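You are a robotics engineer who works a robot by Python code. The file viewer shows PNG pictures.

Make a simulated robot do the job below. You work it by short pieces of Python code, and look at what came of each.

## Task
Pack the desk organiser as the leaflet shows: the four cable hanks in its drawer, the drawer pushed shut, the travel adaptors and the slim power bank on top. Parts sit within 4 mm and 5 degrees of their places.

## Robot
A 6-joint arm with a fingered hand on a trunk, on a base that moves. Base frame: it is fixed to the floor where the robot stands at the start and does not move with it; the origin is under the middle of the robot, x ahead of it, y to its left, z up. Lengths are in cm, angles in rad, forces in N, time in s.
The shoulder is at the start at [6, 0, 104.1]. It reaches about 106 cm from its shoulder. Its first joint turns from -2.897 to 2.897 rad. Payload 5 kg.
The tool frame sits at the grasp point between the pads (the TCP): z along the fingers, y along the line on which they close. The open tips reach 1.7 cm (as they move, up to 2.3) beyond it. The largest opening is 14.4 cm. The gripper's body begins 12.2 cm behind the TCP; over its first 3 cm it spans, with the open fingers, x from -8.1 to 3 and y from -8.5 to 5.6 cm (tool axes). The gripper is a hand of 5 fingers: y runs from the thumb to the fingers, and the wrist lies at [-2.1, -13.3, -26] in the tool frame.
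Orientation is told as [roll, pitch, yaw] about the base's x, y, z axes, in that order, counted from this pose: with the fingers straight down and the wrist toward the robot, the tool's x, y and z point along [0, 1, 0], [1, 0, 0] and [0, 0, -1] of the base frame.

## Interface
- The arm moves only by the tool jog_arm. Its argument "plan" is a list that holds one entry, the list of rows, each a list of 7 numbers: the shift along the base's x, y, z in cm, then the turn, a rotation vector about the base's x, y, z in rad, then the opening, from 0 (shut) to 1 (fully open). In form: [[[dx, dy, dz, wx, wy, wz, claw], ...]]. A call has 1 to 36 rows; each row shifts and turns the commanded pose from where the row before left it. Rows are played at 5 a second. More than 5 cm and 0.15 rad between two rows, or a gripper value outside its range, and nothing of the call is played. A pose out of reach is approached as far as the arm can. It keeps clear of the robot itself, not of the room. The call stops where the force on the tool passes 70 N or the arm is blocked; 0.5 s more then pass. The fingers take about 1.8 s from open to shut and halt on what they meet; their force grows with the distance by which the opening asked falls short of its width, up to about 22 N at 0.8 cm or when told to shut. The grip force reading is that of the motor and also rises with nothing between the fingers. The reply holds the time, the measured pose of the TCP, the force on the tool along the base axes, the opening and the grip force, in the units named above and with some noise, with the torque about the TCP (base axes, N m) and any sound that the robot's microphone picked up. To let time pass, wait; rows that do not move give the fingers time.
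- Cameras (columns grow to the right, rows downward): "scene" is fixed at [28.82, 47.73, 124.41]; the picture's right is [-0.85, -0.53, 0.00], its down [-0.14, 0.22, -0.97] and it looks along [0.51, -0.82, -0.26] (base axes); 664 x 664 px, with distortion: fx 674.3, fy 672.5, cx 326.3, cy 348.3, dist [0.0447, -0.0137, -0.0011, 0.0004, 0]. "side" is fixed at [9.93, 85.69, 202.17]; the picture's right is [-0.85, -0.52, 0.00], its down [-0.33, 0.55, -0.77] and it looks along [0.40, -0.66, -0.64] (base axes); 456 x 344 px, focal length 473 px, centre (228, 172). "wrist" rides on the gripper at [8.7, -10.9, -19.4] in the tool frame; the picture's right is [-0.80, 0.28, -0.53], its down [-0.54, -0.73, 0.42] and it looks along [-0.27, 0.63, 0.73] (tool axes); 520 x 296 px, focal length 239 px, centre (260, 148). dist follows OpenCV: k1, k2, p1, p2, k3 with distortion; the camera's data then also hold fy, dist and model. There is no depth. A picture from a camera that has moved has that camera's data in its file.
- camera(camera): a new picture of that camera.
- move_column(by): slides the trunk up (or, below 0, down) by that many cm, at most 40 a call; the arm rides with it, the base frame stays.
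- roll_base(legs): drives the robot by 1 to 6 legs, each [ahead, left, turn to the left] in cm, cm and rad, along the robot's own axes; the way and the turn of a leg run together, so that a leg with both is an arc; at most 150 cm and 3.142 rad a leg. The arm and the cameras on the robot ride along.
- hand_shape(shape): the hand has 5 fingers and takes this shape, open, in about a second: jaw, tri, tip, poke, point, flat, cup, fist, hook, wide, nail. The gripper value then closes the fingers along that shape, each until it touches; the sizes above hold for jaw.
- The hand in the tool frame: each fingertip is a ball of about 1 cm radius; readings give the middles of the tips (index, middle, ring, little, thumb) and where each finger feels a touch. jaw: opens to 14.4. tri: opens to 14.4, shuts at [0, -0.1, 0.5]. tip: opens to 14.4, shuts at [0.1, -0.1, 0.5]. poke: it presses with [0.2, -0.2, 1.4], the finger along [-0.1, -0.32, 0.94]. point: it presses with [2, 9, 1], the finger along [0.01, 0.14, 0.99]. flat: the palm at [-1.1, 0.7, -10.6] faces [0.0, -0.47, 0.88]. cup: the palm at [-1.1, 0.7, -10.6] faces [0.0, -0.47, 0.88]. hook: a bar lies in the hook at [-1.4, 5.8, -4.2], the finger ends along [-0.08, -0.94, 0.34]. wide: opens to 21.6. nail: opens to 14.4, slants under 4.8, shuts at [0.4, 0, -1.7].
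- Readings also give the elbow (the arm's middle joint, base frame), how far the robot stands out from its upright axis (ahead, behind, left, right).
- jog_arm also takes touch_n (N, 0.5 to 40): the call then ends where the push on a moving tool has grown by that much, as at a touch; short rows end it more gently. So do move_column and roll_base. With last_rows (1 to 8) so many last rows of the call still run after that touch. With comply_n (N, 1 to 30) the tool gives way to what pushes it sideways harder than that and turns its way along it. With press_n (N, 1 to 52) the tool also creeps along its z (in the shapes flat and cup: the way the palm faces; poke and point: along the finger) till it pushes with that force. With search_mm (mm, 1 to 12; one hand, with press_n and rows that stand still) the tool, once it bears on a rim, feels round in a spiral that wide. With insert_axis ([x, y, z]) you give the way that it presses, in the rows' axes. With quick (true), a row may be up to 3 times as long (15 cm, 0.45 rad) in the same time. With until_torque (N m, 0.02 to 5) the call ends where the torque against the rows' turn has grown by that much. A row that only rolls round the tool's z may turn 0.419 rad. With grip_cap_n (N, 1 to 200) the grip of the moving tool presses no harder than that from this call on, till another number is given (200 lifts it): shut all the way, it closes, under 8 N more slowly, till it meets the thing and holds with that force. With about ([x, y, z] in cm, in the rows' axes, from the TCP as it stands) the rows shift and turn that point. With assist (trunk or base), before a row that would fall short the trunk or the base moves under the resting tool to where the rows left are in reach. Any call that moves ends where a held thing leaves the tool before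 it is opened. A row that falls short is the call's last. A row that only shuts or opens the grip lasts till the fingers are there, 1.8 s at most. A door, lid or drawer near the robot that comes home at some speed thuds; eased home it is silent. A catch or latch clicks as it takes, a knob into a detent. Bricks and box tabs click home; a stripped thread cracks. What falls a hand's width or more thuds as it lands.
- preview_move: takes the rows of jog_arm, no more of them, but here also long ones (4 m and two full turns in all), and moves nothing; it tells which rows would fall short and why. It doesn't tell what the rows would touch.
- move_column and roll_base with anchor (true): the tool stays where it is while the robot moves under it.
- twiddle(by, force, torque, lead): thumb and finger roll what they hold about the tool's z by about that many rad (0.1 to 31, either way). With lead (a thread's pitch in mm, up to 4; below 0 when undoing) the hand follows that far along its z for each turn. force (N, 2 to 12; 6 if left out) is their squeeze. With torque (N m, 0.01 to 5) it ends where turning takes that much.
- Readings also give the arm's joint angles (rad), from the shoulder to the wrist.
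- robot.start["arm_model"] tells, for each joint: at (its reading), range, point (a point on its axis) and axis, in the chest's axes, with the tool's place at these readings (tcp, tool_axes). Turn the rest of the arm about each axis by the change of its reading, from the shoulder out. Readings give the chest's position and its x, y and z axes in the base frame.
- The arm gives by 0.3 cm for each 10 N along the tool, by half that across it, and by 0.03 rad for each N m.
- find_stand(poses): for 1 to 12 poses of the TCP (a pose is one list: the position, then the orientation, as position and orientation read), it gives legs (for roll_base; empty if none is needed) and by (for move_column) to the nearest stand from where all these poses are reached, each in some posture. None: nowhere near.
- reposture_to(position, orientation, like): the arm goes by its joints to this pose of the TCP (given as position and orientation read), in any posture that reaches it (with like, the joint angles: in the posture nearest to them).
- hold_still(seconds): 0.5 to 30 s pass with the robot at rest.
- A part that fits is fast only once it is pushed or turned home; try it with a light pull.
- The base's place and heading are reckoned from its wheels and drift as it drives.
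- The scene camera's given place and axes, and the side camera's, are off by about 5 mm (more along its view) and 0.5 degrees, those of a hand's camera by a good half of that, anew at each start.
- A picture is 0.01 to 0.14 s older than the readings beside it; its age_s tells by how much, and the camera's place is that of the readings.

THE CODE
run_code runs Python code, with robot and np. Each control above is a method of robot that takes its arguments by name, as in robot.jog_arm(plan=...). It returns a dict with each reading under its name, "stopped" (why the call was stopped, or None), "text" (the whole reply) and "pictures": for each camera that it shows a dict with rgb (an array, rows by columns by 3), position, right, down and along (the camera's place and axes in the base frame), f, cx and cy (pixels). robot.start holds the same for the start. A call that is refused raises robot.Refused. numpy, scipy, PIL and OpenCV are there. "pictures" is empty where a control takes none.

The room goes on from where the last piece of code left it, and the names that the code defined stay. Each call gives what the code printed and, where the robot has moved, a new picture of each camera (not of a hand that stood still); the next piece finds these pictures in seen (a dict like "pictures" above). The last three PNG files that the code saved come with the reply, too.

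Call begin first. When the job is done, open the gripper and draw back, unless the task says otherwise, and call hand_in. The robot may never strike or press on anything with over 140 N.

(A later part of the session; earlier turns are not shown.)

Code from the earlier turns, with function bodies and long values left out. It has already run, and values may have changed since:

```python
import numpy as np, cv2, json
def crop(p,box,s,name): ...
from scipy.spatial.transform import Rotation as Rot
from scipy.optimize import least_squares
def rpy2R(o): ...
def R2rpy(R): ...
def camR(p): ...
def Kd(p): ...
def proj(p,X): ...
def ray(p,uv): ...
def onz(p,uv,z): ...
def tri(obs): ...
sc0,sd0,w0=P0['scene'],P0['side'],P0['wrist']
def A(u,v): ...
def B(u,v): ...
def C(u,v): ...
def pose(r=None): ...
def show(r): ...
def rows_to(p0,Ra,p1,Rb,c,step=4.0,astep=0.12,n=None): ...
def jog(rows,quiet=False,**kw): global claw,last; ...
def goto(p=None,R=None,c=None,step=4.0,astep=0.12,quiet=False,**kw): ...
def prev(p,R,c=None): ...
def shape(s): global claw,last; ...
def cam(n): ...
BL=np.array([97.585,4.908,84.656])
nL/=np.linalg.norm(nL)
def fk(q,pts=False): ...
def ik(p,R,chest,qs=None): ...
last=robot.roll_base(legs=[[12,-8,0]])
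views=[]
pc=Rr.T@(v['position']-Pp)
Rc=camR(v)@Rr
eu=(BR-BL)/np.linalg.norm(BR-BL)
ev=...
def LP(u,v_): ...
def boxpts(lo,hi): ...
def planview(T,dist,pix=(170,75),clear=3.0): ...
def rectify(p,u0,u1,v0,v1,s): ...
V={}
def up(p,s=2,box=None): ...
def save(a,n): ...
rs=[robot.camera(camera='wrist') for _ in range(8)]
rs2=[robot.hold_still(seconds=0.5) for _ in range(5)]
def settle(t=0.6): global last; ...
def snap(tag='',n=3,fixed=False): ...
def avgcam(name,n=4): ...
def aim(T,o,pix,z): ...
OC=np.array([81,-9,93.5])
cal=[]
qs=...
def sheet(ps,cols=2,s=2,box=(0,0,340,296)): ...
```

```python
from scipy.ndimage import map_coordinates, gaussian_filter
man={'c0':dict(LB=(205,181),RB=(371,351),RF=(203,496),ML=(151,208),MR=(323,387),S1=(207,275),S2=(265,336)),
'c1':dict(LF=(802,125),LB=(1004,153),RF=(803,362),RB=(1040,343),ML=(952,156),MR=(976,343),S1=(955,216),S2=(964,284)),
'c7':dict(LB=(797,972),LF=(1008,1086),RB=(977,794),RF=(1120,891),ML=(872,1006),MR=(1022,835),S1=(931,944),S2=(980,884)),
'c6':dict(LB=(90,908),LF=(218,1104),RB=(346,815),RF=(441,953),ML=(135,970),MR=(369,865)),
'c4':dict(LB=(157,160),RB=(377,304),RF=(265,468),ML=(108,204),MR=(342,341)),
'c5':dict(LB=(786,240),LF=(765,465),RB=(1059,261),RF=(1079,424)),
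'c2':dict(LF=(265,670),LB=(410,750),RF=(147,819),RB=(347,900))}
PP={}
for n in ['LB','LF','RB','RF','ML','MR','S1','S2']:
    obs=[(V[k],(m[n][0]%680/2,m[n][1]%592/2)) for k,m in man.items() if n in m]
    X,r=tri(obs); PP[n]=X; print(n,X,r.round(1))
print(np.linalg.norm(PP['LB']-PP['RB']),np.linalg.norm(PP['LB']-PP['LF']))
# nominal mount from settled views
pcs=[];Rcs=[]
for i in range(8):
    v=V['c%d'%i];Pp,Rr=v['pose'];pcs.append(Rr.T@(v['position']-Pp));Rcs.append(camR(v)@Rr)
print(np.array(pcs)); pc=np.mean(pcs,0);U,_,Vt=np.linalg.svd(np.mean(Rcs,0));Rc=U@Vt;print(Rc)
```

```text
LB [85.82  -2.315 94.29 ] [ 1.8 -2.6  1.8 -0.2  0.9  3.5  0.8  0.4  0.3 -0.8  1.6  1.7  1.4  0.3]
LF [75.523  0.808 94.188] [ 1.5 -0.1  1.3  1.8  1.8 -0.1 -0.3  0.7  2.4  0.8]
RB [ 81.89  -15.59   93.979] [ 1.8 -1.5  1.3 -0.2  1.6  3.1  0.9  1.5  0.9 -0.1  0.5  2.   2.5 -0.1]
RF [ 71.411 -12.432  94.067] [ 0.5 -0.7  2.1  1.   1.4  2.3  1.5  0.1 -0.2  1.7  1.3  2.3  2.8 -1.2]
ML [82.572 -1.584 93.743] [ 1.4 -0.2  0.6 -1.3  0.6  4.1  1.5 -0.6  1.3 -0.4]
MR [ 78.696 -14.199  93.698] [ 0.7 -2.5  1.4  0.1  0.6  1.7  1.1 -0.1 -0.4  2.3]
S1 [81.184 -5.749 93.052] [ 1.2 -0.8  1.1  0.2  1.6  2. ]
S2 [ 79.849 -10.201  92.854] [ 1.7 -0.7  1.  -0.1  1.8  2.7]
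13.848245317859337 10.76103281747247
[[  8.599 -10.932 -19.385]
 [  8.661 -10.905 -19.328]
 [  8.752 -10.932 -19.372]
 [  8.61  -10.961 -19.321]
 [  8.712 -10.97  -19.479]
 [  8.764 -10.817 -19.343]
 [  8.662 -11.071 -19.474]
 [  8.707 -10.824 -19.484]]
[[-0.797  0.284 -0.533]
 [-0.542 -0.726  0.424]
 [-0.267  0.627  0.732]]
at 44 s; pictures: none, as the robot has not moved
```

```python
def corr(p,x):
    # x: rotvec (camera axes) 3, shift (camera axes) 3
    R=camR(p); Rn=Rot.from_rotvec(x[:3]).as_matrix()@R
    q=dict(p); q['right'],q['down'],q['along']=Rn; q['position']=p['position']+R.T@x[3:6]; return q
def OF(o): # organiser frame -> (origin, ea, ed)
    return np.array([o[0],o[1],0]),np.array([np.sin(o[2]),-np.cos(o[2]),0]),np.array([np.cos(o[2]),np.sin(o[2]),0])
def OW(a,d,z,o=None):
    O,ea,ed=OF(org if o is None else o); return O+ea*a+ed*d+np.array([0,0,z])
def WO(X,o=None):
    O,ea,ed=OF(org if o is None else o); X=np.array(X,float)-O; return np.stack([X@ea,X@ed,X[...,2]],-1)
org=np.array([78.66,-7.4,-0.29,94.1,6.92,5.4,2.1,93.7,2.3,92.9])
def lines(o):
    zt,Aa,D,Dm,zm,Bb,zs=o[3:10]
    return [((-Aa,-D+.5,zt),(-Aa,D-.5,zt)),((Aa,-D+.5,zt),(Aa,D-.5,zt)),((-Aa,-D,zt),(Aa,-D,zt)),((-Aa,D,zt),(Aa,D,zt)),
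            ((-Aa+1,Dm,zm),(Aa-1,Dm,zm)),((-Bb,-D+1.5,zs),(-Bb,Dm-1,zs)),((Bb,-D+1.5,zs),(Bb,Dm-1,zs))]
def gray(p): return p['rgb'].astype(float)@[.35,.5,.15]
def samp(g,uv): return map_coordinates(g,[uv[...,1]-0.5,uv[...,0]-0.5],order=3,mode='nearest',prefilter=True)
def ridge(p,g,X0,X1,w=3.5,n=5,mask=None):
    out=[]
    for t0 in range(n):
        ts=np.linspace(t0/n,(t0+1)/n,10); uv=proj(p,X0+np.outer(ts,X1-X0))
        if (uv<5).any() or (uv[:,0]>g.shape[1]-5).any() or (uv[:,1]>g.shape[0]-5).any(): continue
        if mask is not None and mask[uv[:,1].astype(int),uv[:,0].astype(int)].any(): continue
        d=uv[-1]-uv[0]; d/=np.linalg.norm(d); nn=np.array([-d[1],d[0]])
        s=np.arange(-w-2,w+2.01,0.1); pr=samp(g,uv[:,None,:]+s[None,:,None]*nn).mean(0)
        k=15; rr=np.minimum(pr[k:-k]-pr[:-2*k],pr[k:-k]-pr[2*k:])+0.5*(2*pr[k:-k]-pr[:-2*k]-pr[2*k:])
        i=np.argmax(rr)
        if rr[i]<15 or i<2 or i>len(rr)-3: continue
        out.append(uv.mean(0)+s[k+i]*nn)
    return out
fm=np.zeros((296,520),np.uint8); cv2.fillPoly(fm,[np.array([[222,185],[240,138],[270,132],[320,80],[520,80],[520,296],[250,296],[245,215]])],1)
def linedist(p,X0,X1,uv):
    a,b=proj(p,[X0,X1]); d=(b-a)/np.linalg.norm(b-a); return (uv-a)@np.array([-d[1],d[0]])
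he=np.array([0.006,-0.005,0,0,0,0.]); tags=['c%d'%i for i in range(8)]
for it,w in enumerate([3.5,2.5,1.5,1.5]):
    obs=[]
    for t in tags:
        p=corr(V[t],he); g=gray(V[t])
        for li,(a,b) in enumerate(lines(org)):
            u=ridge(p,g,OW(*a),OW(*b),w,mask=fm)
            if u: obs.append((t,li,np.array(u)))
    def f(x):
        o=x[:10];h=x[10:16];Ls=lines(o);cs={t:corr(V[t],h) for t in tags}
        return np.concatenate([linedist(cs[t],OW(*Ls[li][0],o),OW(*Ls[li][1],o),u) for t,li,u in obs]+[h[:3]/0.006*0.5,h[3:]/0.3*0.5])
    r=least_squares(f,np.r_[org,he],loss='soft_l1',f_scale=0.5); org,he=r.x[:10],r.x[10:]
    print(len(r.fun),np.median(abs(r.fun)),np.std(r.fun),org,he)
k=0
for t,li,u in obs:
    print(t,li,r.fun[k:k+len(u)].round(1),end=' | '); k+=len(u)
```

```text
277 0.370033744618325 0.7392139290941833 [78.689 -7.599 -0.299 97.462  6.808  5.487  2.063 96.734  2.275 96.296] [-0.    -0.001 -0.001  1.724 -1.261 -1.813]
280 0.3523156702324206 0.6205249397752177 [78.685 -7.607 -0.299 98.12   6.795  5.485  2.068 97.387  2.271 96.959] [-0.001 -0.001 -0.001  2.043 -1.525 -2.242]
280 0.3889898939025783 0.6199102610948881 [78.685 -7.607 -0.299 98.13   6.794  5.485  2.068 97.401  2.27  96.967] [-0.001 -0.001 -0.001  2.044 -1.534 -2.244]
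280 0.3961444100324977 0.6181728418112357 [78.685 -7.608 -0.298 98.074  6.792  5.484  2.066 97.349  2.27  96.913] [-0.001 -0.001 -0.001  2.015 -1.508 -2.199]
c0 0 [0.5 0.4 0.4 0.1] | c0 1 [0.4 0.4 0.2 0.2 0.3] | c0 2 [0.2 0.3 0.1 0.1] | c0 3 [-0.3 -0.2 -0.2 -0.2 -0.2] | c0 4 [ 0.3  0.2  0.1  0.1 -0. ] | c0 5 [0.3 0.2 0.2 0.1 0.1] | c0 6 [0.3 0.3 0.2 0.1 0.1] | c1 0 [0.2 0.2 0.2 0.2 0.1] | c1 1 [-0.2 -0.1 -0.1 -0.1 -0.2] | c1 2 [-0.2 -0.2 -0.2 -0.1  0. ] | c1 3 [-0.1 -0.1  0.   0.1  0.1] | c1 4 [-0.2 -0.1 -0.1 -0.1 -0.1] | c1 5 [-0.4 -0.3 -0.3 -0.4 -0.3] | c1 6 [-0.5 -0.4 -0.3 -0.3 -0.2] | c2 0 [0.6 0.6 0.6 0.7 0.6] | c2 1 [0.7 0.7 0.7 0.7 0.7] | c2 2 [0.9 0.9 0.9 1.  1. ] | c2 3 [0.7 0.7 0.7 0.7 0.7] | c2 4 [-0.1 -0.1 -0.2 -0.2 -0.2] | c2 5 [0.2 0.3 0.2 0.2 0.2] | c2 6 [0.3 0.2 0.2 0.2 0.2] | c3 0 [ 0.1  0.2  0.3  0.2 -0.1] | c3 1 [0.3 0.2 0.2 0.2 0.2] | c3 2 [-1.  -1.1 -0.9 -0.9 -1. ] | c3 3 [-0.7 -0.6 -0.6 -0.5 -0.5] | c3 4 [0.  0.  0.1 0.1 0.2] | c3 5 [-0.2 -0.2 -0.2 -0.2 -0. ] | c3 6 [-0.1 -0.2 -0.2 -0.1 -0. ] | c4 0 [0.4 0.3 0.1] | c4 1 [0.2 0.1 0.  0.1 0.1] | c4 2 [-0.6 -0.6 -0.5] | c4 3 [-0.9 -0.8 -0.7 -0.7 -0.6] | c4 4 [-0.1 -0.2 -0.2 -0.1 -0.1] | c4 5 [0.2 0.2 0.1 0.1 0.1] | c4 6 [0.1 0.1 0.2 0.  0.1] | c5 0 [-0.4 -0.4 -0.5 -0.5 -0.6] | c5 1 [-0.7 -0.7 -0.8 -0.8 -0.7] | c5 2 [-1.2 -1.2 -1.2 -1.1 -1. ] | c5 3 [-1.2 -1.1 -1.  -1.  -0.9] | c5 4 [-0.6 -0.5 -0.5 -0.5 -0.5] | c5 5 [-0.4 -0.6 -0.7 -0.7 -0.5] | c5 6 [-0.5 -0.7 -0.6 -0.7 -0.5] | c6 0 [-0.5 -0.4 -0.4 -0.5 -0.5] | c6 1 [-0.9 -0.8 -0.8 -0.8 -0.6] | c6 2 [0.5 0.6 0.4 0.4 0.5] | c6 3 [0.7 0.7 0.7 0.6 0.6] | c6 4 [1.  0.9 0.8 0.7 0.6] | c6 5 [-0.4 -0.5 -0.3 -0.4 -0.4] | c6 6 [-0.5 -0.5 -0.5 -0.6 -0.6] | c7 0 [0.9 1.  1.  1.1 1.2] | c7 1 [0.1 0.3 0.3 0.3 0.5] | c7 2 [0.5 0.4 0.2 0.5 0.5] | c7 3 [0.5 0.5 0.4 0.3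 0.4] | c7 4 [0.2 0.1 0.1 0.1 0.1] | c7 5 [0.8 0.9 0.9 0.9 0.9] | c7 6 [0.7 0.7 0.8 0.7 0.7] |
at 44 s; pictures: none, as the robot has not moved
```

```python
def fromtool(p):
    Pp,Rr=p['pose']; q=dict(p); q['position']=Pp+Rr@pc; q['right'],q['down'],q['along']=Rc@Rr.T; return q
for name,fn in [('reported',lambda p:p),('tool',fromtool)]:
    base={t:fn(V[t]) for t in tags}
    def f(x):
        o=x[:10];h=x[10:16];Ls=lines(o);cs={t:corr(base[t],h) for t in tags}
        return np.concatenate([linedist(cs[t],OW(*Ls[li][0],o),OW(*Ls[li][1],o),u) for t,li,u in obs]+[h[:3]/0.006*0.5,h[3:]/0.3*0.5,[100*(Rc.T@h[3:])[2]]])
    x0=np.r_[org,np.zeros(6)];x0[[3,7,9]]-=4
    r=least_squares(f,x0); print(name,np.std(r.fun),r.x)
    k=0;res={}
    for t,li,u in obs:
        res.setdefault(t,[]).append(r.fun[k:k+len(u)].mean()); k+=len(u)
    for t in res: print(t,np.round(res[t],1))
for t in tags:
    v=V[t]; q=fromtool(v); print(t,q['position']-v['position'],Rot.from_matrix(camR(q).T@camR(v)).as_rotvec()*1000)
```

```text
reported 0.5805038583714958 [78.686 -7.616 -0.298 94.751  6.787  5.479  2.061 94.005  2.268 93.583 -0.001 -0.002  0.     0.225 -0.121  0.234]
c0 [ 0.3  0.3  0.3 -0.2  0.1  0.1  0.2]
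c1 [ 0.3 -0.1 -0.3 -0.1 -0.3 -0.3 -0.3]
c2 [ 0.7  0.8  0.9  0.6 -0.3  0.2  0.2]
c3 [ 0.1  0.2 -0.8 -0.5  0.1 -0.2 -0.2]
c4 [ 0.5  0.3 -0.3 -0.6 -0.1  0.3  0.3]
c5 [-0.6 -0.7 -1.1 -1.  -0.6 -0.6 -0.6]
c6 [-1.  -1.   0.7  0.8  0.9 -0.7 -0.8]
c7 [1.2 0.4 0.6 0.6 0.2 1.  0.9]
tool 0.46714716242651244 [78.651 -7.586 -0.295 94.695  6.774  5.489  2.095 93.856  2.263 93.567  0.001 -0.005  0.005  0.094 -0.194  0.181]
c0 [-0.3 -0.2  0.7  0.1  0.3 -0.4 -0.4]
c1 [ 0.2  0.1  0.2  0.  -0.  -0.1 -0. ]
c2 [ 0.6  0.9  0.5  0.4 -0.3  0.4  0.5]
c3 [-0.1 -0.1 -0.8 -0.6 -0.1 -0.3 -0.3]
c4 [ 0.1 -0.1 -1.3 -1.  -0.7  0.  -0. ]
c5 [-0.3  0.   0.2  0.   0.4 -0.2 -0.1]
c6 [ 1.1  0.3 -0.3  0.2  0.2  0.8  0.6]
c7 [-0.9 -0.7  0.1  0.4  0.1 -0.6 -0.5]
c0 [0.005 0.084 0.013] [ 0.793  0.991 -1.927]
c1 [-0.031  0.006  0.07 ] [0.088 0.289 0.34 ]
c2 [ 0.063 -0.026  0.026] [ 1.23   1.618 -0.645]
c3 [0.011 0.08  0.077] [-1.926  0.485  1.195]
c4 [ 0.034 -0.039 -0.081] [ 1.98  -1.978  1.026]
c5 [-0.131  0.035  0.055] [-0.775  1.582 -1.326]
c6 [ 0.046 -0.138 -0.077] [-2.131  1.228 -0.963]
c7 [ 0.003  0.104 -0.086] [1.142 0.2   2.312]
at 44 s; pictures: none, as the robot has not moved
```

```python
def meanpose(p):
    q=fromtool(p); r=dict(p); r['position']=(q['position']+p['position'])/2
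    U,_,Vt=np.linalg.svd(camR(q)+camR(p)); r['right'],r['down'],r['along']=U@Vt; return r
sc1=avgcam('scene'); sd1=avgcam('side')
# leaflet features by template matching in rectified pictures
SR=16
def rect_g(p,isw):
    U,Vv=np.meshgrid(np.arange(-2,45,1/SR),np.arange(32,-2,-1/SR))
    X=(BL+U[...,None]*eu+Vv[...,None]*ev).reshape(-1,3)
    dep=((X-p['position'])@p['along']).reshape(U.shape)
    uv=proj(p,X).reshape(U.shape+(2,)).astype(np.float32)-0.5
    m=np.ones(p['rgb'].shape[:2],np.uint8); m[:2]=0;m[-2:]=0;m[:,:2]=0;m[:,-2:]=0
    if isw: m[fm>0]=0
    g=cv2.remap(np.log(gray(p)+10).astype(np.float32),uv[...,0],uv[...,1],cv2.INTER_CUBIC)
    mm=cv2.remap(m,uv[...,0],uv[...,1],cv2.INTER_NEAREST)*(dep>1)
    g=gaussian_filter(g,1.5)-gaussian_filter(g,8)
    return g.astype(np.float32),mm
allv=[v for v in views if v['tag']!='leaf0']
ref,refm=rect_g(meanpose(V['o3']),True)
refs,refsm=rect_g(sc0,False)
refs2,_=rect_g(views[0],True)
feat=[(u,v_) for u in np.arange(3,42,3.5) for v_ in np.arange(3,29,3.5)]
def match(g,mm,ref,u,v_,h=28,s=20):
    x=int(round((u+2)*SR));y=int(round((32-v_)*SR))
    T=ref[y-h:y+h,x-h:x+h]
    if T.std()<0.05: return None
    W=g[y-h-s:y+h+s,x-h-s:x+h+s]
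    if W.shape!=(2*(h+s),)*2: return None
    c=cv2.matchTemplate(W,T,cv2.TM_CCOEFF_NORMED); j,i=np.unravel_index(c.argmax(),c.shape)
    if c[j,i]<0.8 or min(i,j)<1 or max(i,j)>=2*s: return None
    if not mm[y+j-s-h:y+j-s+h,x+i-s-h:x+i-s+h].all(): return None
    hx=2*c[j,i]-c[j,i-1]-c[j,i+1];hy=2*c[j,i]-c[j-1,i]-c[j+1,i]
    if min(hx,hy)<0.008: return None
    return u+(i-s+(c[j,i+1]-c[j,i-1])/2/hx)/SR, v_-(j-s+(c[j+1,i]-c[j-1,i])/2/hy)/SR
lobs=[]
cams_=[meanpose(v) for v in allv]+[sc0,sd0]
for ci,p in enumerate(cams_):
    g,mm=rect_g(p,ci<len(allv)); n=0
    for fi,(u,v_) in enumerate(feat):
        m=match(g,mm,refs2,u,v_)
        if m: lobs.append((ci,fi,proj(p,LP(*m))[0])); n+=1
    print(p.get('tag'),n,end='; ')
```

```text
leaf1 27; leaf 8; leaf 17; leaf 25; leaf 35; leaf 40; leaf 38; leaf 34; o1 30; o2 29; o3 31; t1 7; t2 13; c0 38; c1 29; c2 6; c3 41; c4 31; c5 25; c6 12; c7 3; None 59; None 58;
at 44 s; pictures: none, as the robot has not moved
```

```python
nW=len(allv); idx={v['tag']:i for i,v in enumerate(allv)}
org=r.x[:10].copy(); he=np.array([0,-0.003,0.002,0.15,-0.15,0.2])
hs=np.zeros(6);hd=np.zeros(6)
fids=sorted(set(f_ for c,f_,u in lobs)); 
byc={}
for c,f_,u in lobs: byc.setdefault(c,[]).append((f_,u))
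LF_=np.array([LP(*f_) for f_ in feat])
def getobs(org,cs,w):
    ob=[]
    for t in tags+['o1','o2','o3','t1','scene']:
        ci=idx.get(t,nW); p=cs[ci]; g=gray(p)
        for li,(a,b) in enumerate(lines(org)):
            if t in('o3','t1','scene') and li>=5: continue
            u=ridge(p,g,OW(*a),OW(*b),w,mask=fm if ci<nW else None)
            if len(u)>=2: ob.append((ci,li,np.array(u)))
    return ob
def unpack(x):
    o=x[:10];h=x[10:16];a=x[16:22];b=x[22:28];lf=x[28:36];pv=x[36:].reshape(nW,6)
    cs=[corr(corr(cams_[i],h),pv[i]) for i in range(nW)]+[corr(sc0,a),corr(sd0,b)]
    F=np.array(feat);c0=LP(21,15)
    Y=(LF_-c0)+np.outer(F[:,0]-21,eu)*lf[6]+np.outer(F[:,1]-15,ev)*lf[7]
    X=c0+lf[3:6]+Y@Rot.from_rotvec(lf[:3]).as_matrix().T
    return o,h,a,b,cs,X,pv
sig=np.array([0.0015]*3+[0.04]*3)
settled=np.array([1.0 if v['tag'] in tags else 2.5 for v in allv])
def f(x):
    o,h,a,b,cs,X,pv=unpack(x);Ls=lines(o)
    r_=[linedist(cs[ci],OW(*Ls[li][0],o),OW(*Ls[li][1],o),u)/0.4 for ci,li,u in obs]
    for c,l in byc.items(): r_.append(((proj(cs[c],X[[f_ for f_,u in l]])-np.array([u for f_,u in l]))/0.4).ravel())
    r_+= [h[:3]/0.005,h[3:]/0.25,a[:3]/0.009,a[3:]/0.6,b[:3]/0.009,b[3:]/0.6,(pv/sig/settled[:,None]).ravel()]
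    return np.concatenate(r_)
x=np.r_[org,he,np.zeros(12+8+6*nW)]
obs=[(idx[t],li,u) for t,li,u in obs]
for it in range(2):
    rr=least_squares(f,x,loss='soft_l1',x_scale='jac',max_nfev=15); x=rr.x
    o,h,a,b,cs,X,pv=unpack(x); print(np.median(abs(rr.fun)),o,'\n',h,'\n',a,b,x[28:36])
    if it==0: obs=getobs(o,cs,2.5); print([(c,l) for c,l,u in obs if c==nW or allv[c]['tag'] not in tags])
print(pv*[1000,1000,1000,1,1,1])
cov=np.linalg.inv(rr.jac.T@rr.jac);print(np.sqrt(np.diag(cov))[:22])
```

```text
0.6672258238874322 [78.625 -7.571 -0.296 94.596  6.775  5.488  2.08  93.71   2.262 93.515] 
 [ 0.    -0.002  0.003  0.131 -0.162  0.237] 
 [ 0.    -0.     0.     0.008  0.028 -0.387] [ 0.001  0.     0.002 -0.077  0.088 -1.197] [ 0.002 -0.006  0.001 -0.022 -0.122  0.082 -0.004 -0.003]
[(8, 0), (8, 1), (8, 3), (8, 4), (8, 5), (8, 6), (9, 0), (9, 1), (9, 2), (9, 3), (9, 4), (9, 5), (9, 6), (10, 0), (10, 1), (10, 2), (10, 3), (10, 4), (11, 1), (21, 2), (21, 3)]
0.29555705322742654 [78.705 -7.506 -0.291 94.309  6.825  5.532  2.181 93.203  2.279 93.213] 
 [ 0.001 -0.002  0.005  0.126 -0.171  0.289] 
 [-0.    -0.001  0.     0.163 -0.004 -0.855] [ 0.001 -0.001  0.001  0.078  0.08  -2.312] [ 0.002 -0.009  0.006 -0.121 -0.149  0.163 -0.008 -0.007]
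[[-3.49   9.941  0.762 -0.382 -0.082  0.084]
 [-3.607  4.44  -5.584 -0.331 -0.004  0.241]
 [-1.673  6.943 -1.526 -0.44  -0.044  0.09 ]
 [-3.113  8.889  1.012 -0.386 -0.08   0.144]
 [-3.362  9.897  1.574 -0.34  -0.173  0.055]
 [-3.394 10.149  4.62  -0.382 -0.219 -0.036]
 [-1.748  7.076  3.416 -0.46  -0.231 -0.239]
 [-4.35  11.195  3.919 -0.363 -0.155 -0.087]
 [-1.693  1.101  0.702 -0.053 -0.071  0.082]
 [-0.599  3.752  3.131 -0.001  0.081  0.007]
 [ 2.55   6.765  2.627 -0.002  0.104 -0.138]
 [ 7.308  0.091 -3.783  0.022  0.053 -0.047]
 [ 3.045 -2.785 -3.187  0.089  0.028  0.175]
 [ 2.219  2.663 -0.503 -0.036  0.009  0.132]
 [ 2.718  1.109 -0.911  0.01   0.018  0.026]
 [ 2.52  -0.711 -1.232  0.042  0.012  0.105]
 [ 4.173  2.627 -2.008 -0.042  0.059 -0.147]
 [ 3.174  3.94   1.964 -0.055  0.019  0.046]
 [ 1.334  5.12   7.373  0.027  0.024  0.059]
 [-1.104  5.425  9.58   0.044  0.002 -0.027]
 [ 0.697  3.963 10.172 -0.032  0.027 -0.067]]
[0.058 0.045 0.003 0.204 0.025 0.02  0.015 0.209 0.009 0.207 0.002 0.002 0.002 0.106 0.09  0.117 0.002 0.003 0.002 0.285 0.23  0.307]
at 44 s; pictures: none, as the robot has not moved
```

```python
def unpack(x):
    o=x[:10];h=x[10:16];a=x[16:22];b=x[22:28];lf=x[28:39];pv=x[39:39+6*nW].reshape(nW,6); fs=x[-1]
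    cs=[corr(corr(cams_[i],h),pv[i]) for i in range(nW)]+[corr(sc0,a),corr(sd0,b)]
    for c in cs[:nW]: c['f']=239.4*(1+fs)
    F=np.array(feat)-[21,15];c0=LP(21,15)
    w=1+F@lf[6:8]/100
    G=(F+F@lf[:4].reshape(2,2).T+lf[4:6])/w[:,None]
    X=c0+np.outer(G[:,0],eu)+np.outer(G[:,1],ev)+np.outer(lf[8]+G@lf[9:11],nL)
    return o,h,a,b,cs,X,pv
def f(x):
    o,h,a,b,cs,X,pv=unpack(x);Ls=lines(o)
    r_=[linedist(cs[ci],OW(*Ls[li][0],o),OW(*Ls[li][1],o),u)/0.3 for ci,li,u in obs]
    for c,l in byc.items(): r_.append(((proj(cs[c],X[[f_ for f_,u in l]])-np.array([u for f_,u in l]))/0.3).ravel())
    r_+= [h[:3]/0.005,h[3:]/0.25,a[:3]/0.009,a[3:]/[.5,.5,1.5],b[:3]/0.009,b[3:]/[.5,.5,1.5],(pv/sig/settled[:,None]).ravel(),[x[-1]/0.003]]
    return np.concatenate(r_)
x=np.r_[o,h,a,b,np.zeros(11+6*nW+1)]
for it in range(2):
    rr=least_squares(f,x,loss='soft_l1' if it else 'linear',x_scale='jac',max_nfev=15); x=rr.x
    o,h,a,b,cs,X,pv=unpack(x); print(np.median(abs(rr.fun)),np.std(rr.fun),o,'\n',h,'\n',a,b,x[28:39],x[-1])
    if it==0: obs=getobs(o,cs,1.5); print([(c,l) for c,l,u in obs if c==nW or allv[c]['tag'] not in tags])
print(pv*[1000,1000,1000,1,1,1])
cov=np.linalg.inv(rr.jac.T@rr.jac);print(np.sqrt(np.diag(cov))[:22])
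```

```text
0.29235303779482064 0.7964538228478037 [78.693 -7.626 -0.295 94.959  6.756  5.48   2.144 93.915  2.257 93.861] 
 [ 0.003 -0.001  0.005  0.321 -0.361  0.083] 
 [-0.01   0.    -0.008  0.338  0.326  0.601] [-0.003 -0.    -0.005  0.202  0.118  0.403] [-0.034 -0.001  0.002 -0.031  0.237  0.535  0.002  0.035  1.334  0.004  0.017] 0.0014383027668114546
[(8, 0), (8, 1), (8, 3), (8, 4), (8, 5), (8, 6), (9, 0), (9, 1), (9, 2), (9, 3), (9, 4), (9, 5), (9, 6), (10, 0), (10, 1), (10, 2), (10, 3), (10, 4), (11, 1), (21, 0), (21, 1), (21, 2), (21, 3), (21, 4)]
0.2591219034887615 0.8350024621192531 [78.703 -7.617 -0.296 94.875  6.764  5.487  2.15  93.82   2.26  93.78 ] 
 [ 0.004 -0.002  0.004  0.27  -0.352  0.142] 
 [-0.005  0.007 -0.006  1.155 -0.175  0.173] [-0.002 -0.001 -0.004  0.192 -0.001 -0.123] [-0.03  -0.002  0.001 -0.026  0.253  0.518 -0.004  0.035  1.221  0.003  0.017] -0.0014351300161026467
[[-0.608  1.935  0.604 -0.054  0.01  -0.006]
 [ 0.478 -0.623 -1.004 -0.006  0.013  0.017]
 [ 1.812  1.494  0.851 -0.019  0.026 -0.097]
 [-0.077  1.356  0.652  0.014  0.048  0.044]
 [ 0.145  0.46  -0.518 -0.009  0.039  0.047]
 [-0.062 -0.479  0.985 -0.056  0.021  0.071]
 [-0.353  0.518 -0.516  0.02   0.084 -0.007]
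 [-2.145  0.916 -0.126  0.011  0.071 -0.01 ]
 [ 2.895  2.094  0.001  0.028 -0.067  0.045]
 [-1.904 -2.132 -0.298 -0.022  0.12  -0.048]
 [-2.277 -3.385 -1.033 -0.157  0.065 -0.037]
 [ 1.617  0.848 -2.354  0.007  0.033 -0.047]
 [ 0.55   0.143 -0.233 -0.006 -0.016 -0.005]
 [ 0.802 -0.713 -0.669 -0.005 -0.015  0.061]
 [ 0.015 -0.325  0.138  0.039  0.    -0.005]
 [-0.525 -0.407 -0.817  0.083 -0.018  0.095]
 [ 0.813 -1.348 -0.756 -0.054 -0.005 -0.102]
 [ 1.158 -0.352  0.181 -0.034  0.01  -0.02 ]
 [ 0.104  0.123  0.82   0.039  0.015  0.046]
 [-1.851  1.207  0.74   0.025 -0.028 -0.016]
 [-0.553  1.102  1.344 -0.022 -0.041 -0.022]]
[0.037 0.034 0.002 0.143 0.016 0.013 0.01  0.144 0.006 0.145 0.001 0.001 0.002 0.087 0.067 0.083 0.001 0.002 0.001 0.179 0.177 0.202]
at 44 s; pictures: none, as the robot has not moved
```

```python
org=o.copy();he=h.copy();hs=a.copy();hd=b.copy()
def W(p):
    if isinstance(p,str): p=V[p]
    return corr(meanpose(p),he)
def SC(p=None): return corr(p or avgcam('scene'),hs)
def SD(p=None): return corr(p or avgcam('side'),hd)
CS={v['tag']:c for v,c in zip(allv,cs)}; CS['sc']=cs[nW]; CS['sd']=cs[nW+1]
def ortho(p,O,e1,e2,r1,r2,s,grid=1,gamma=0.75,lab=True):
    U,Vv=np.meshgrid(np.arange(r1[0],r1[1],1/s)+.5/s,np.arange(r2[1],r2[0],-1/s)-.5/s)
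    X=np.array(O,float)+U[...,None]*np.array(e1,float)+Vv[...,None]*np.array(e2,float)
    uv=proj(p,X.reshape(-1,3)).reshape(U.shape+(2,)).astype(np.float32)-0.5
    im=cv2.remap(p['rgb'],uv[...,0],uv[...,1],cv2.INTER_CUBIC)
    im=(255*(im/255.)**gamma).astype(np.uint8)
    if grid:
        for u in np.arange(np.ceil(r1[0]/grid)*grid,r1[1],grid):
            x_=int(round((u-r1[0])*s))
            if lab: cv2.putText(im,'%g'%u,(x_-7,11),0,0.38,(0,255,255),1)
            for v_ in np.arange(np.ceil(r2[0]/grid)*grid,r2[1],grid):
                y_=int(round((r2[1]-v_)*s)); im[max(y_-1,0):y_+1,max(x_-1,0):x_+1]=(0,255,255)
        for v_ in np.arange(np.ceil(r2[0]/grid)*grid,r2[1],grid):
            if lab: cv2.putText(im,'%g'%v_,(0,int((r2[1]-v_)*s)+4),0,0.38,(0,255,255),1)
    return im
O_,ea,ed=OF(org); ez=np.array([0,0,1.])
save(np.vstack([ortho(CS[k],OW(0,-5.4,0),ea,ez,(-12,12),(84,96),45) for k in ['o3','sc']]),'a.png')
for n,ob in dict(dTL=[('o3',(316/2.5,298/2.5)),('sc',(183.5,502))],dTR=[('o3',(547/2.5,449/2.5)),('sc',B(133,428))],dBL=[('o3',(300/2.5,353/2.5)),('sc',(185.5,547))],dBR=[('o3',(512/2.5,483/2.5)),('sc',B(131,588))],
   nL_=[('o3',(391/2.5,348/2.5)),('sc',(215,491.5))],nR=[('o3',(482/2.5,407/2.5)),('sc',(255,478.5))]).items():
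    X,r_=tri([(CS[k],uv) for k,uv in ob]); print(n,WO(X),r_)
```

```text
dTL [-6.498 -5.579 90.688] [-0.032  0.522 -0.385 -0.276]
dTR [ 6.612 -5.619 90.623] [ 0.137  0.81  -0.708 -0.239]
dBL [-6.485 -5.327 85.266] [ 0.005  0.726 -0.506 -0.3  ]
dBR [ 6.842 -5.099 85.113] [ 0.065  0.304 -0.248 -0.069]
nL_ [-2.572 -5.48  90.506] [-0.     0.218 -0.168 -0.102]
nR [ 2.667 -5.466 90.377] [ 0.077  0.856 -0.704 -0.32 ]
at 44 s; pictures: a.png
```

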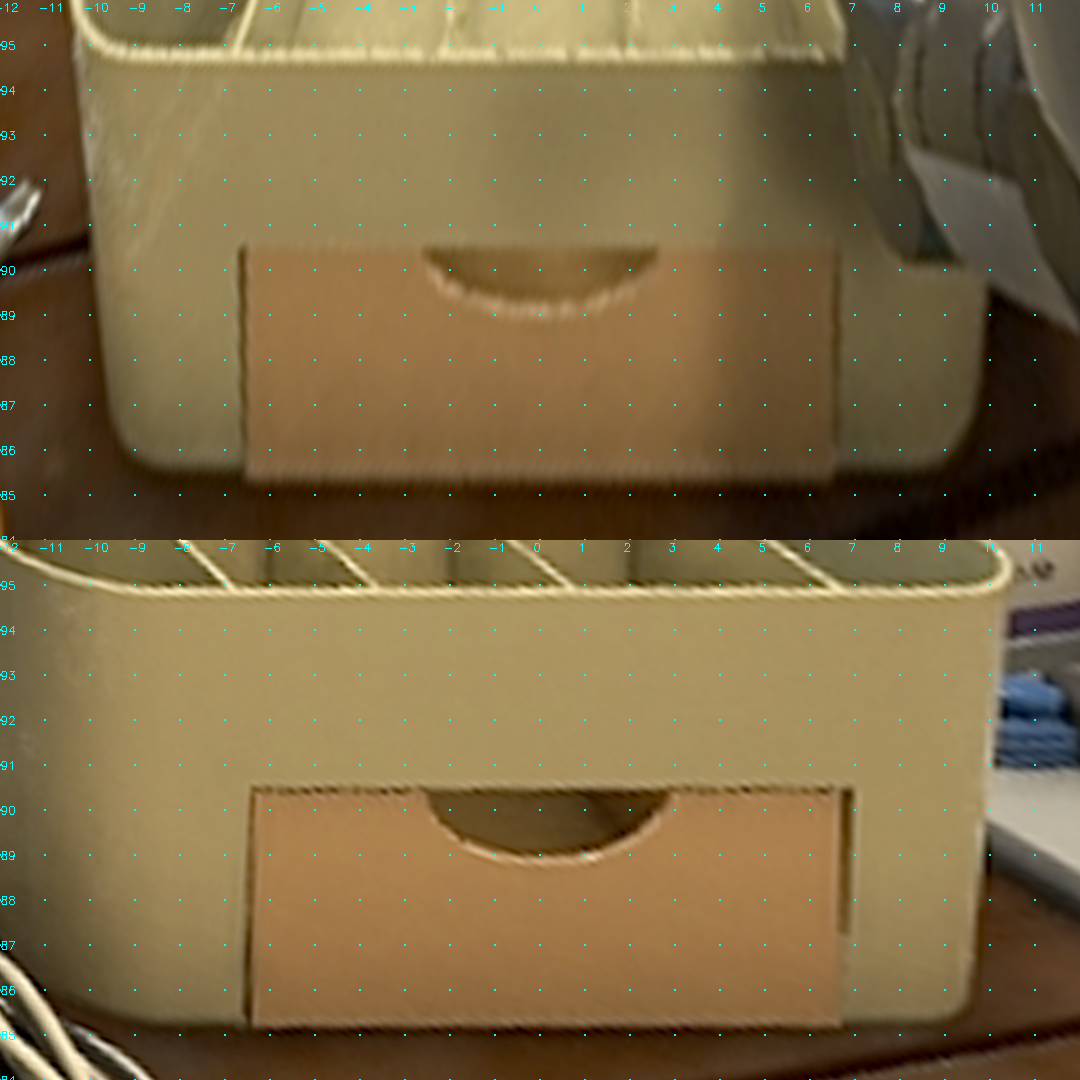

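```python
goto([66,-6,112],[0,0,-0.6],quiet=True)
prev([50,13,120],[0,0,0.557])
goto([50,13,120],[0,0,0.557]); print(last['joint angles'])
shape('nail')
def toolview(s=60,ry=(-9,9),rz=(-10,3),x0=0.4,n=3):
    settle(0.5); Pp,Rr=pose(); p=SC(avgcam('scene',n))
    im=ortho(p,Pp+Rr[:,0]*x0,Rr[:,1],-Rr[:,2],ry,(-rz[1],-rz[0]),s,gamma=0.45)
    for t in (0,4):
        f_=last['fingertips'][t]; cv2.circle(im,(int((f_[1]-ry[0])*s),int((f_[2]-rz[0])*s)),int(s),(255,0,0),1)
    return im
ims=[]
for c in (0.4,0.25,0.1,0.0):
    jog([[0,0,0,0,0,0,c]]*2,quiet=True); ims.append(toolview(40)); print(c,last['width'],last['fingertips'])
save(np.vstack([np.hstack(ims[:2]),np.hstack(ims[2:])]),'a.png')
```

```text
every row is in reach
fingertips at the last pose, as now bent (base frame): [[49.0, 13.4, 128.1], [50.0, 11.4, 128.1], [50.7, 9.4, 128.8], [51.6, 8.0, 129.4], [50.7, 16.8, 122.6]]
t 49.4 pos [50.07, 12.95, 120.15] ori [-0.006, 0.002, 0.555] F [-0.6, -0.4, -0.3] T [-0.03, 0.0, -0.03] w 13.64 gf 0.0 stop None
   | joints allow a turn about the tool's z of: [1.92, -1.745]
[-0.513, -0.543, 0.0, 1.97, -0.326, 1.26, -0.396]
t 50.3 pos [50.11, 12.94, 120.15] ori [0.001, 0.005, 0.554] F [-0.7, 0.0, 0.0] T [0.01, 0.01, 0.01] w 13.41 gf 0.1 stop None
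[[0.18, 7.62, 0.62], [-1.27, -0.67, -6.8], [-3.48, -1.23, -8.2], [-5.19, -1.31, -8.87], [0.22, -7.95, 0.44]]
0.4 5.7 [[0.13, 3.94, -0.82], [-1.32, -0.58, -6.71], [-3.45, -1.07, -7.89], [-5.09, -1.21, -8.72], [-0.04, -4.0, -0.96]]
0.25 3.5 [[0.3, 2.84, -1.62], [-1.19, -0.47, -6.69], [-3.49, -0.97, -7.77], [-5.17, -1.12, -8.74], [0.34, -3.0, -1.85]]
0.1 1.34 [[0.41, 1.75, -1.62], [-1.19, -0.47, -6.69], [-3.49, -0.97, -7.77], [-5.17, -1.2, -8.74], [0.26, -1.89, -1.86]]
0.0 0.0 [[0.68, 0.59, -1.58], [-1.14, -0.62, -7.92], [-3.56, -1.0, -8.9], [-5.18, -0.87, -9.64], [0.28, -0.81, -1.95]]
at 60 s; pictures: scene, wrist, side, a.png
```

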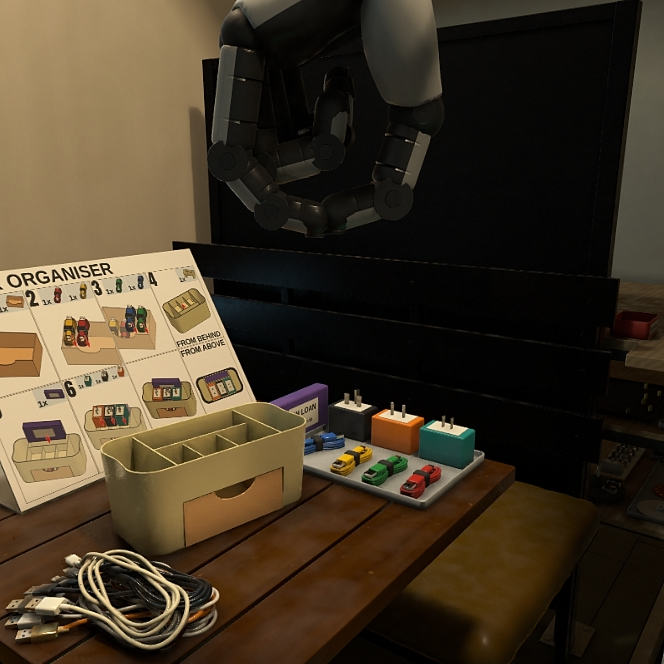

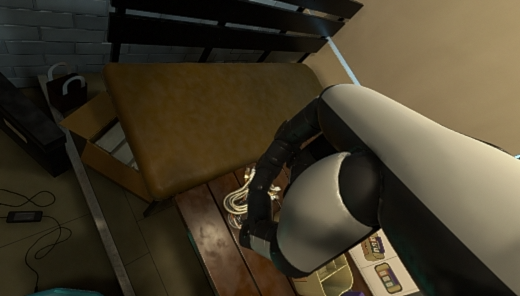

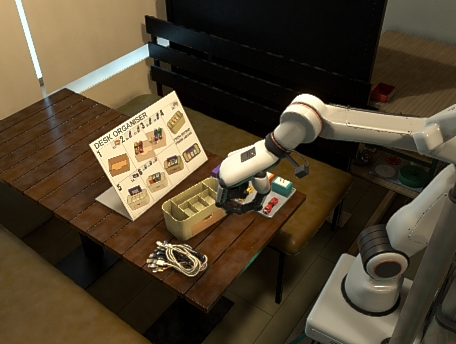

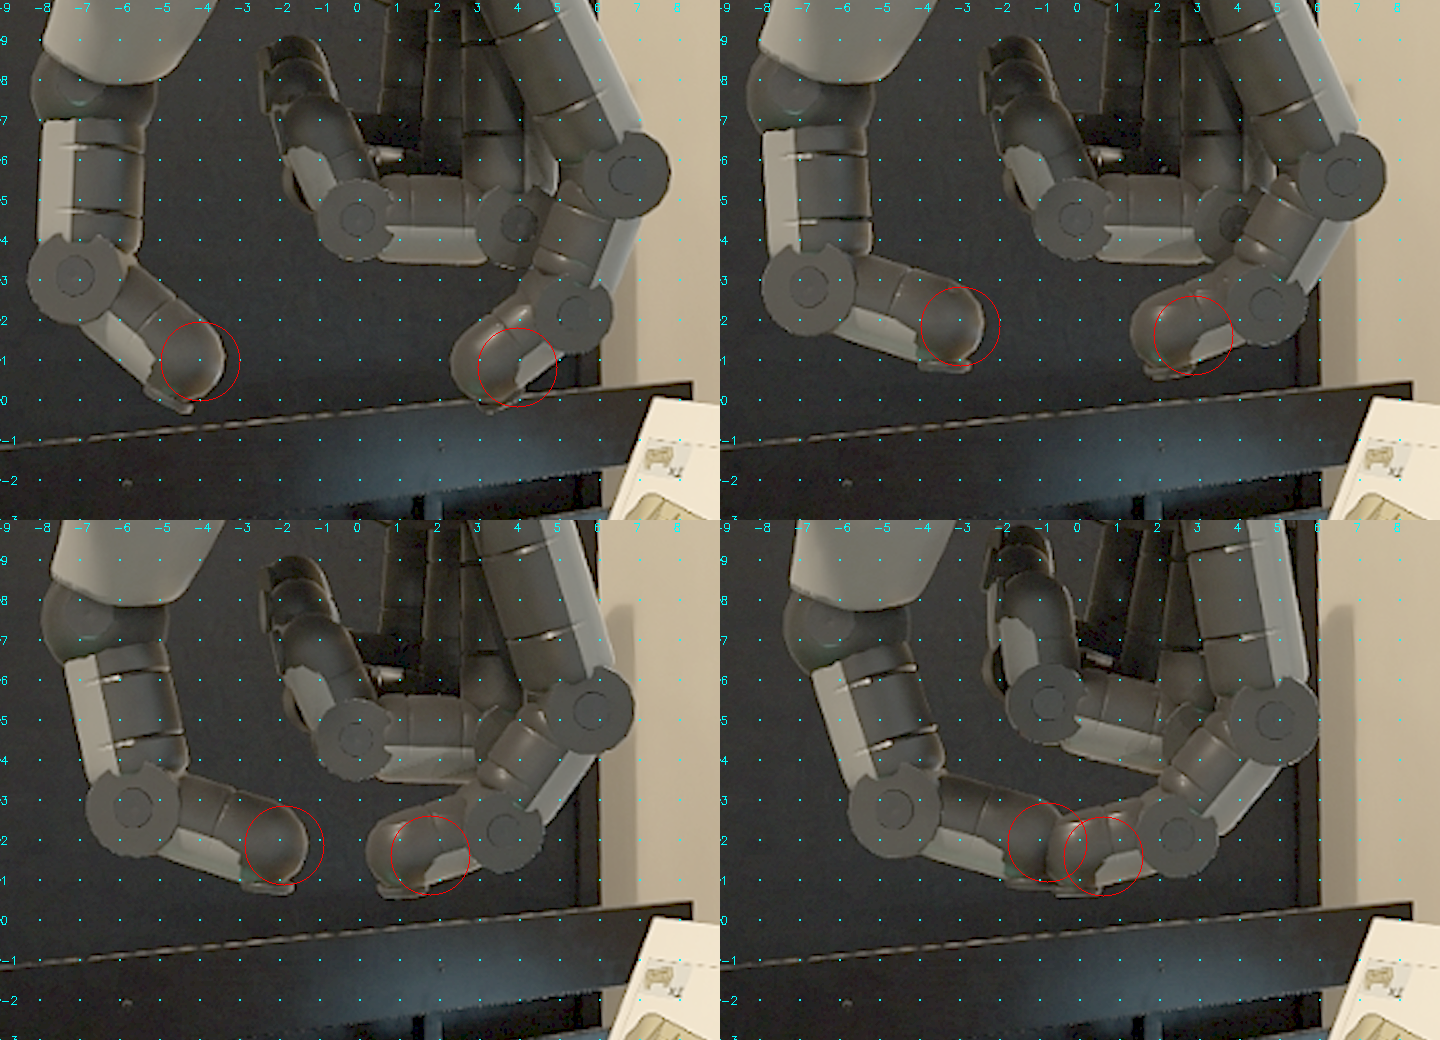

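```python
shape('tip')
ims=[]
for c in (0.55,0.4,0.25,0.12):
    jog([[0,0,0,0,0,0,c]]*2,quiet=True); ims.append(toolview(40)); print(c,last['width'],last['fingertips'])
save(np.vstack([np.hstack(ims[:2]),np.hstack(ims[2:])]),'a.png')
ims=[]
for s in ('poke','point','hook'):
    shape(s); ims.append(toolview(36,ry=(-8,12),rz=(-12,3)))
jog([[0,0,0,0,0,0,0.5]]*2,quiet=True); ims.append(toolview(36,ry=(-8,12),rz=(-12,3))); print(last['fingertips'])
save(np.vstack([np.hstack(ims[:2]),np.hstack(ims[2:])]),'b.png')
```

```text
t 60.6 pos [50.05, 13.04, 120.03] ori [-0.001, 0.005, 0.553] F [0.4, 0.3, 0.1] T [0.02, -0.02, 0.01] w 13.0 gf 0.0 stop None
[[-0.02, 8.1, 0.44], [-1.19, -0.42, -6.73], [-3.47, -1.16, -8.31], [-5.19, -0.99, -9.27], [0.11, -7.91, 0.47]]
0.55 7.92 [[0.0, 4.82, 0.55], [-1.19, -0.42, -6.73], [-3.47, -0.89, -7.89], [-5.22, -1.08, -8.69], [0.1, -5.11, 0.46]]
0.4 5.63 [[0.04, 3.88, 0.65], [-1.19, -0.42, -6.73], [-3.43, -1.06, -7.79], [-5.15, -1.15, -8.73], [-0.09, -4.03, 0.48]]
0.25 3.62 [[0.0, 2.69, 0.55], [-1.19, -0.42, -6.73], [-3.53, -0.97, -7.89], [-5.12, -1.1, -8.65], [-0.03, -2.89, 0.36]]
0.12 1.58 [[0.07, 1.85, 0.45], [-1.2, -0.45, -6.7], [-3.53, -0.97, -7.89], [-5.18, -1.13, -8.84], [-0.02, -1.95, 0.52]]
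t 70.2 pos [50.03, 13.02, 120.06] ori [-0.001, 0.003, 0.553] F [1.1, 0.0, 0.4] T [0.03, 0.0, -0.01] w 0.0 gf 0.1 stop None
[[0.15, 0.83, 0.68], [-1.29, -0.45, -6.02], [-3.59, -1.03, -7.49], [-5.42, -1.27, -8.0], [1.42, 0.0, -5.48]]
t 72.3 pos [50.04, 13.03, 120.06] ori [-0.002, 0.005, 0.553] F [-0.3, -0.9, -0.1] T [-0.04, -0.01, -0.01] w 0.0 gf 0.0 stop None
[[1.99, 9.46, -0.33], [-1.45, -1.05, -7.52], [-3.62, -1.38, -8.48], [-5.42, -1.44, -8.79], [2.6, 4.68, -3.86]]
t 74.4 pos [50.05, 13.04, 120.04] ori [-0.001, 0.005, 0.553] F [-0.6, -0.6, 0.2] T [0.0, 0.02, 0.01] w 4.01 gf 0.1 stop None
[[1.19, 5.0, -2.1], [-1.51, 5.39, -1.44], [-3.99, 4.47, -2.12], [-6.77, 3.46, -4.1], [6.96, 7.15, -6.01]]
[[1.09, 1.59, -4.72], [-1.46, 1.82, -4.0], [-3.89, 1.21, -4.58], [-6.27, 0.44, -6.4], [7.02, 6.94, -5.92]]
at 77 s; pictures: scene, wrist, side, a.png, b.png
```

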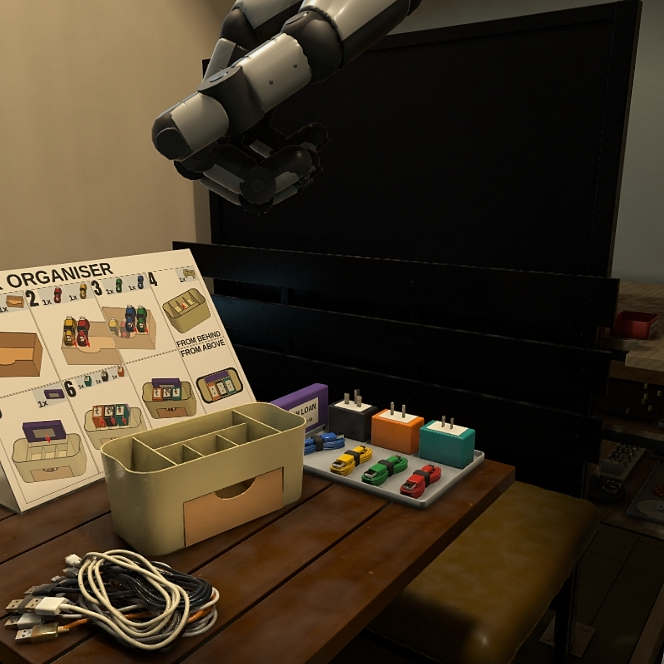

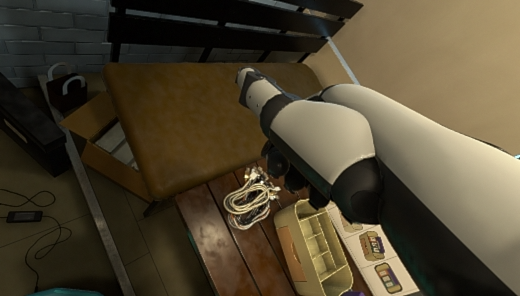

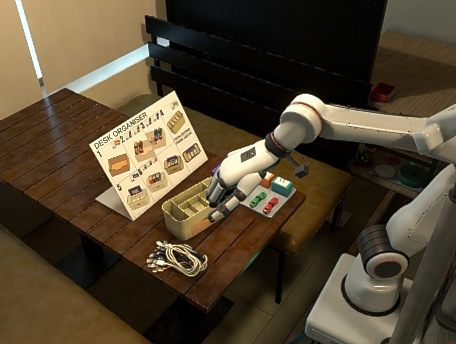

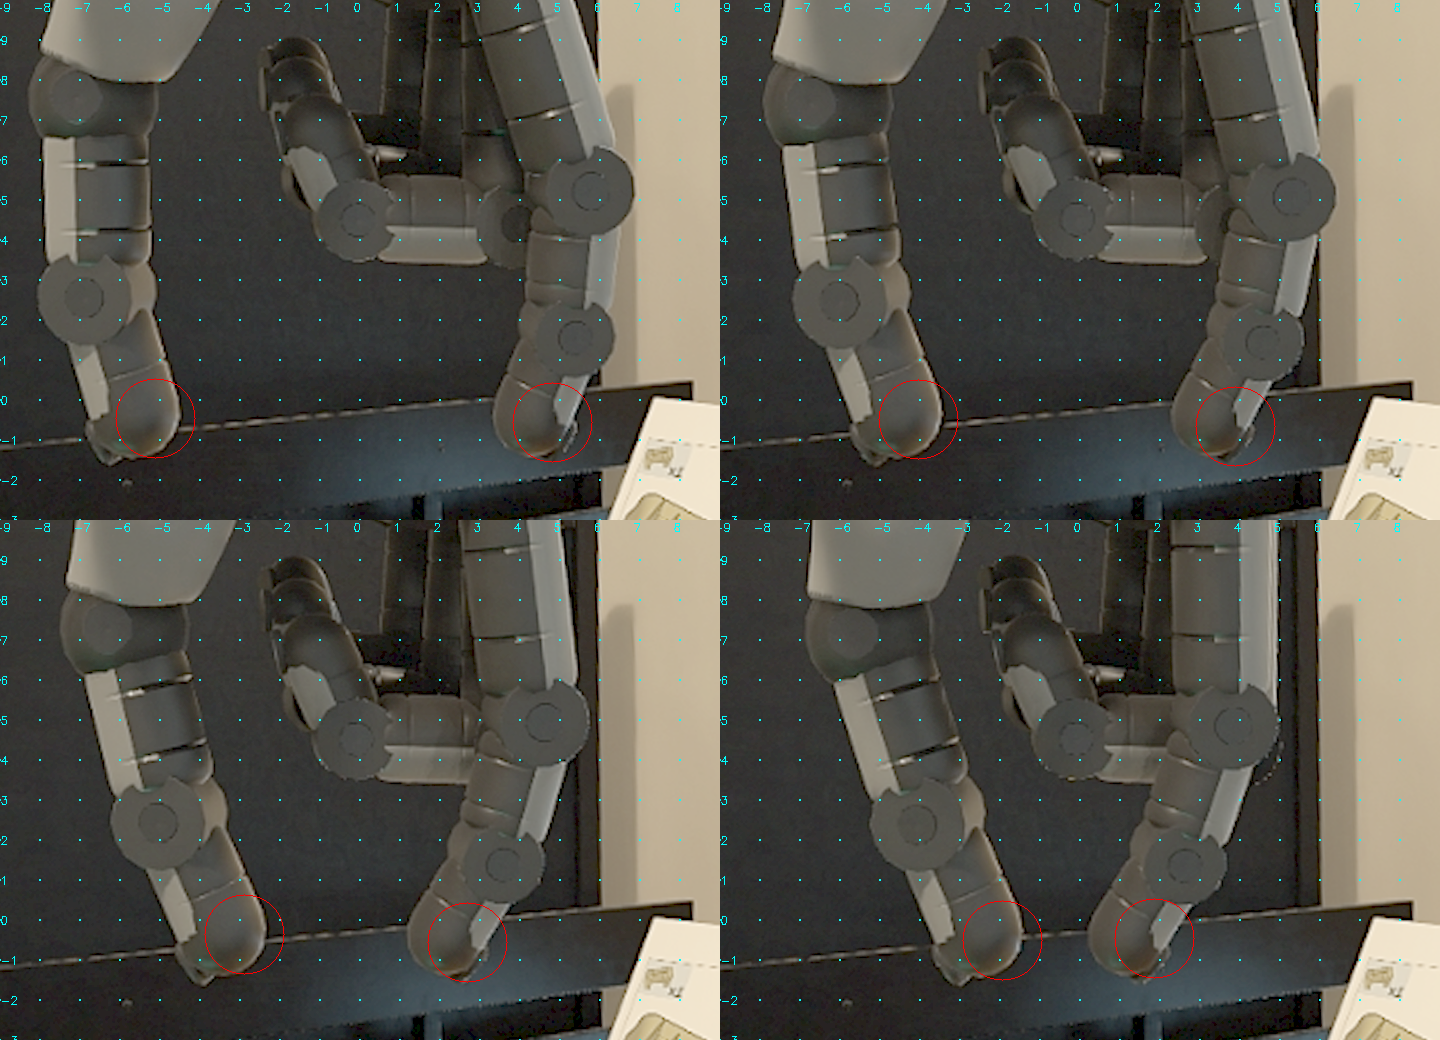

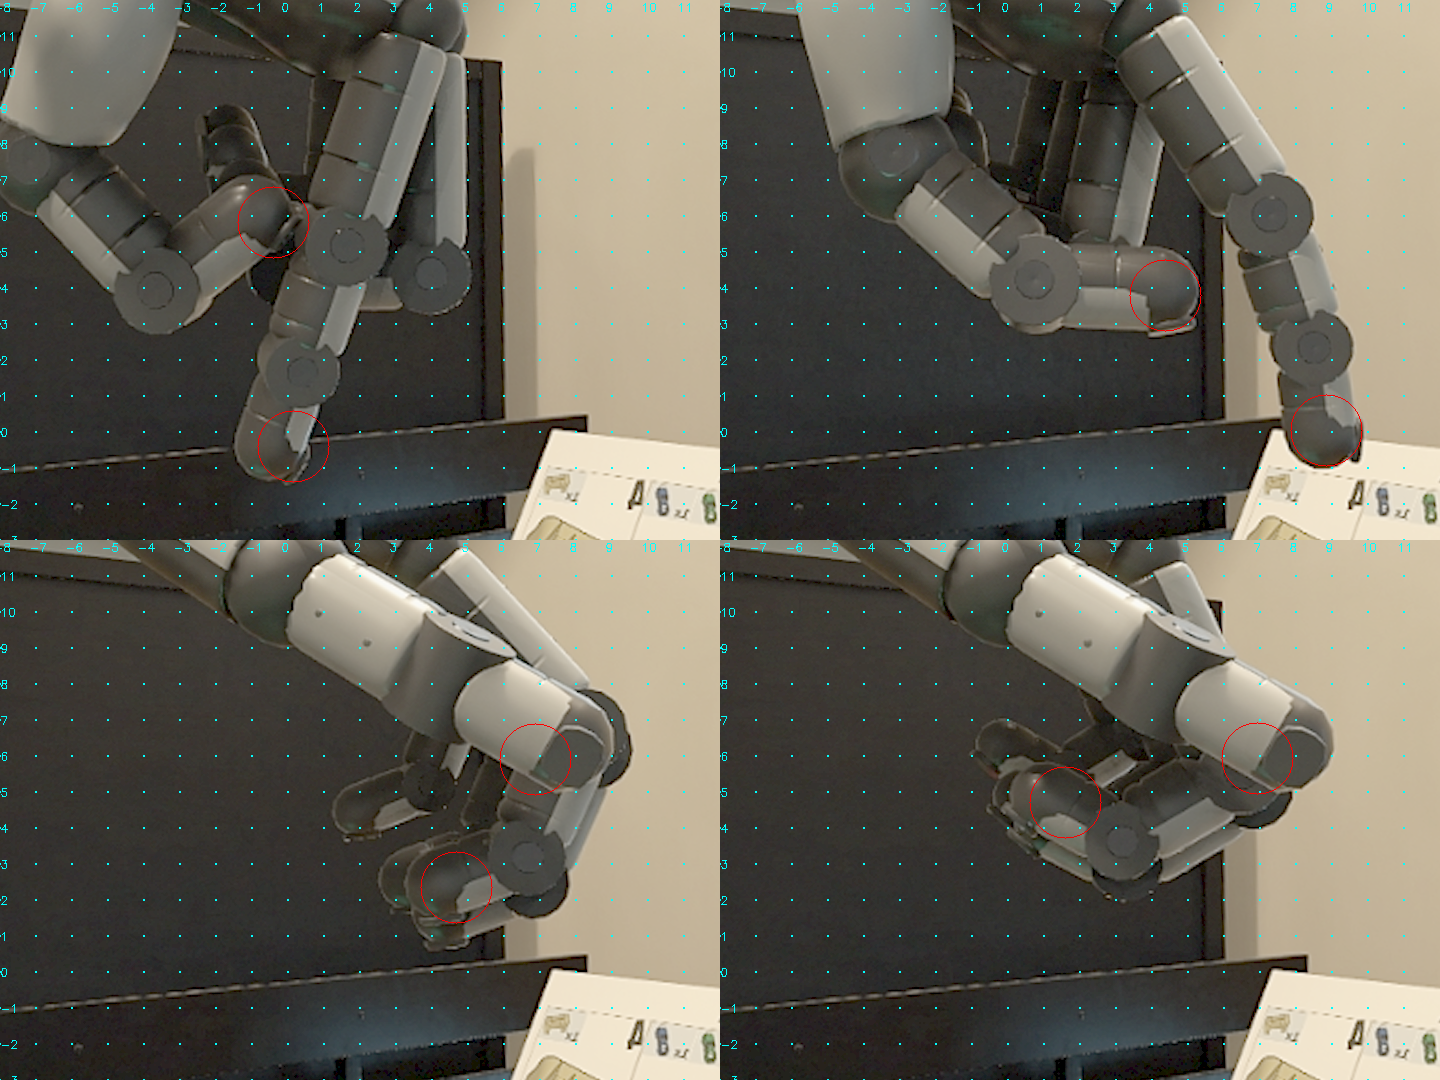

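```python
sc2=avgcam('scene',12)
def gam(a,g=0.6): return (255*(a/255.)**g).astype(np.uint8)
save(gam(up(sc2,8,(165,455,315,565))),'a.png')
ims=[]
for k in (1,2):
    p=cs[k]; ims.append(gam(rectify(p,36,43,22.5,27.5,90),0.8))
ims2=[gam(rectify(cs[k],31,42,14,25,57.3),0.8)[:630,:630] for k in (1,2)]
save(np.vstack([np.hstack([i[:450,:630] for i in ims]),np.hstack(ims2)]),'b.png')
```

```text
at 77 s; pictures: a.png, b.png
```

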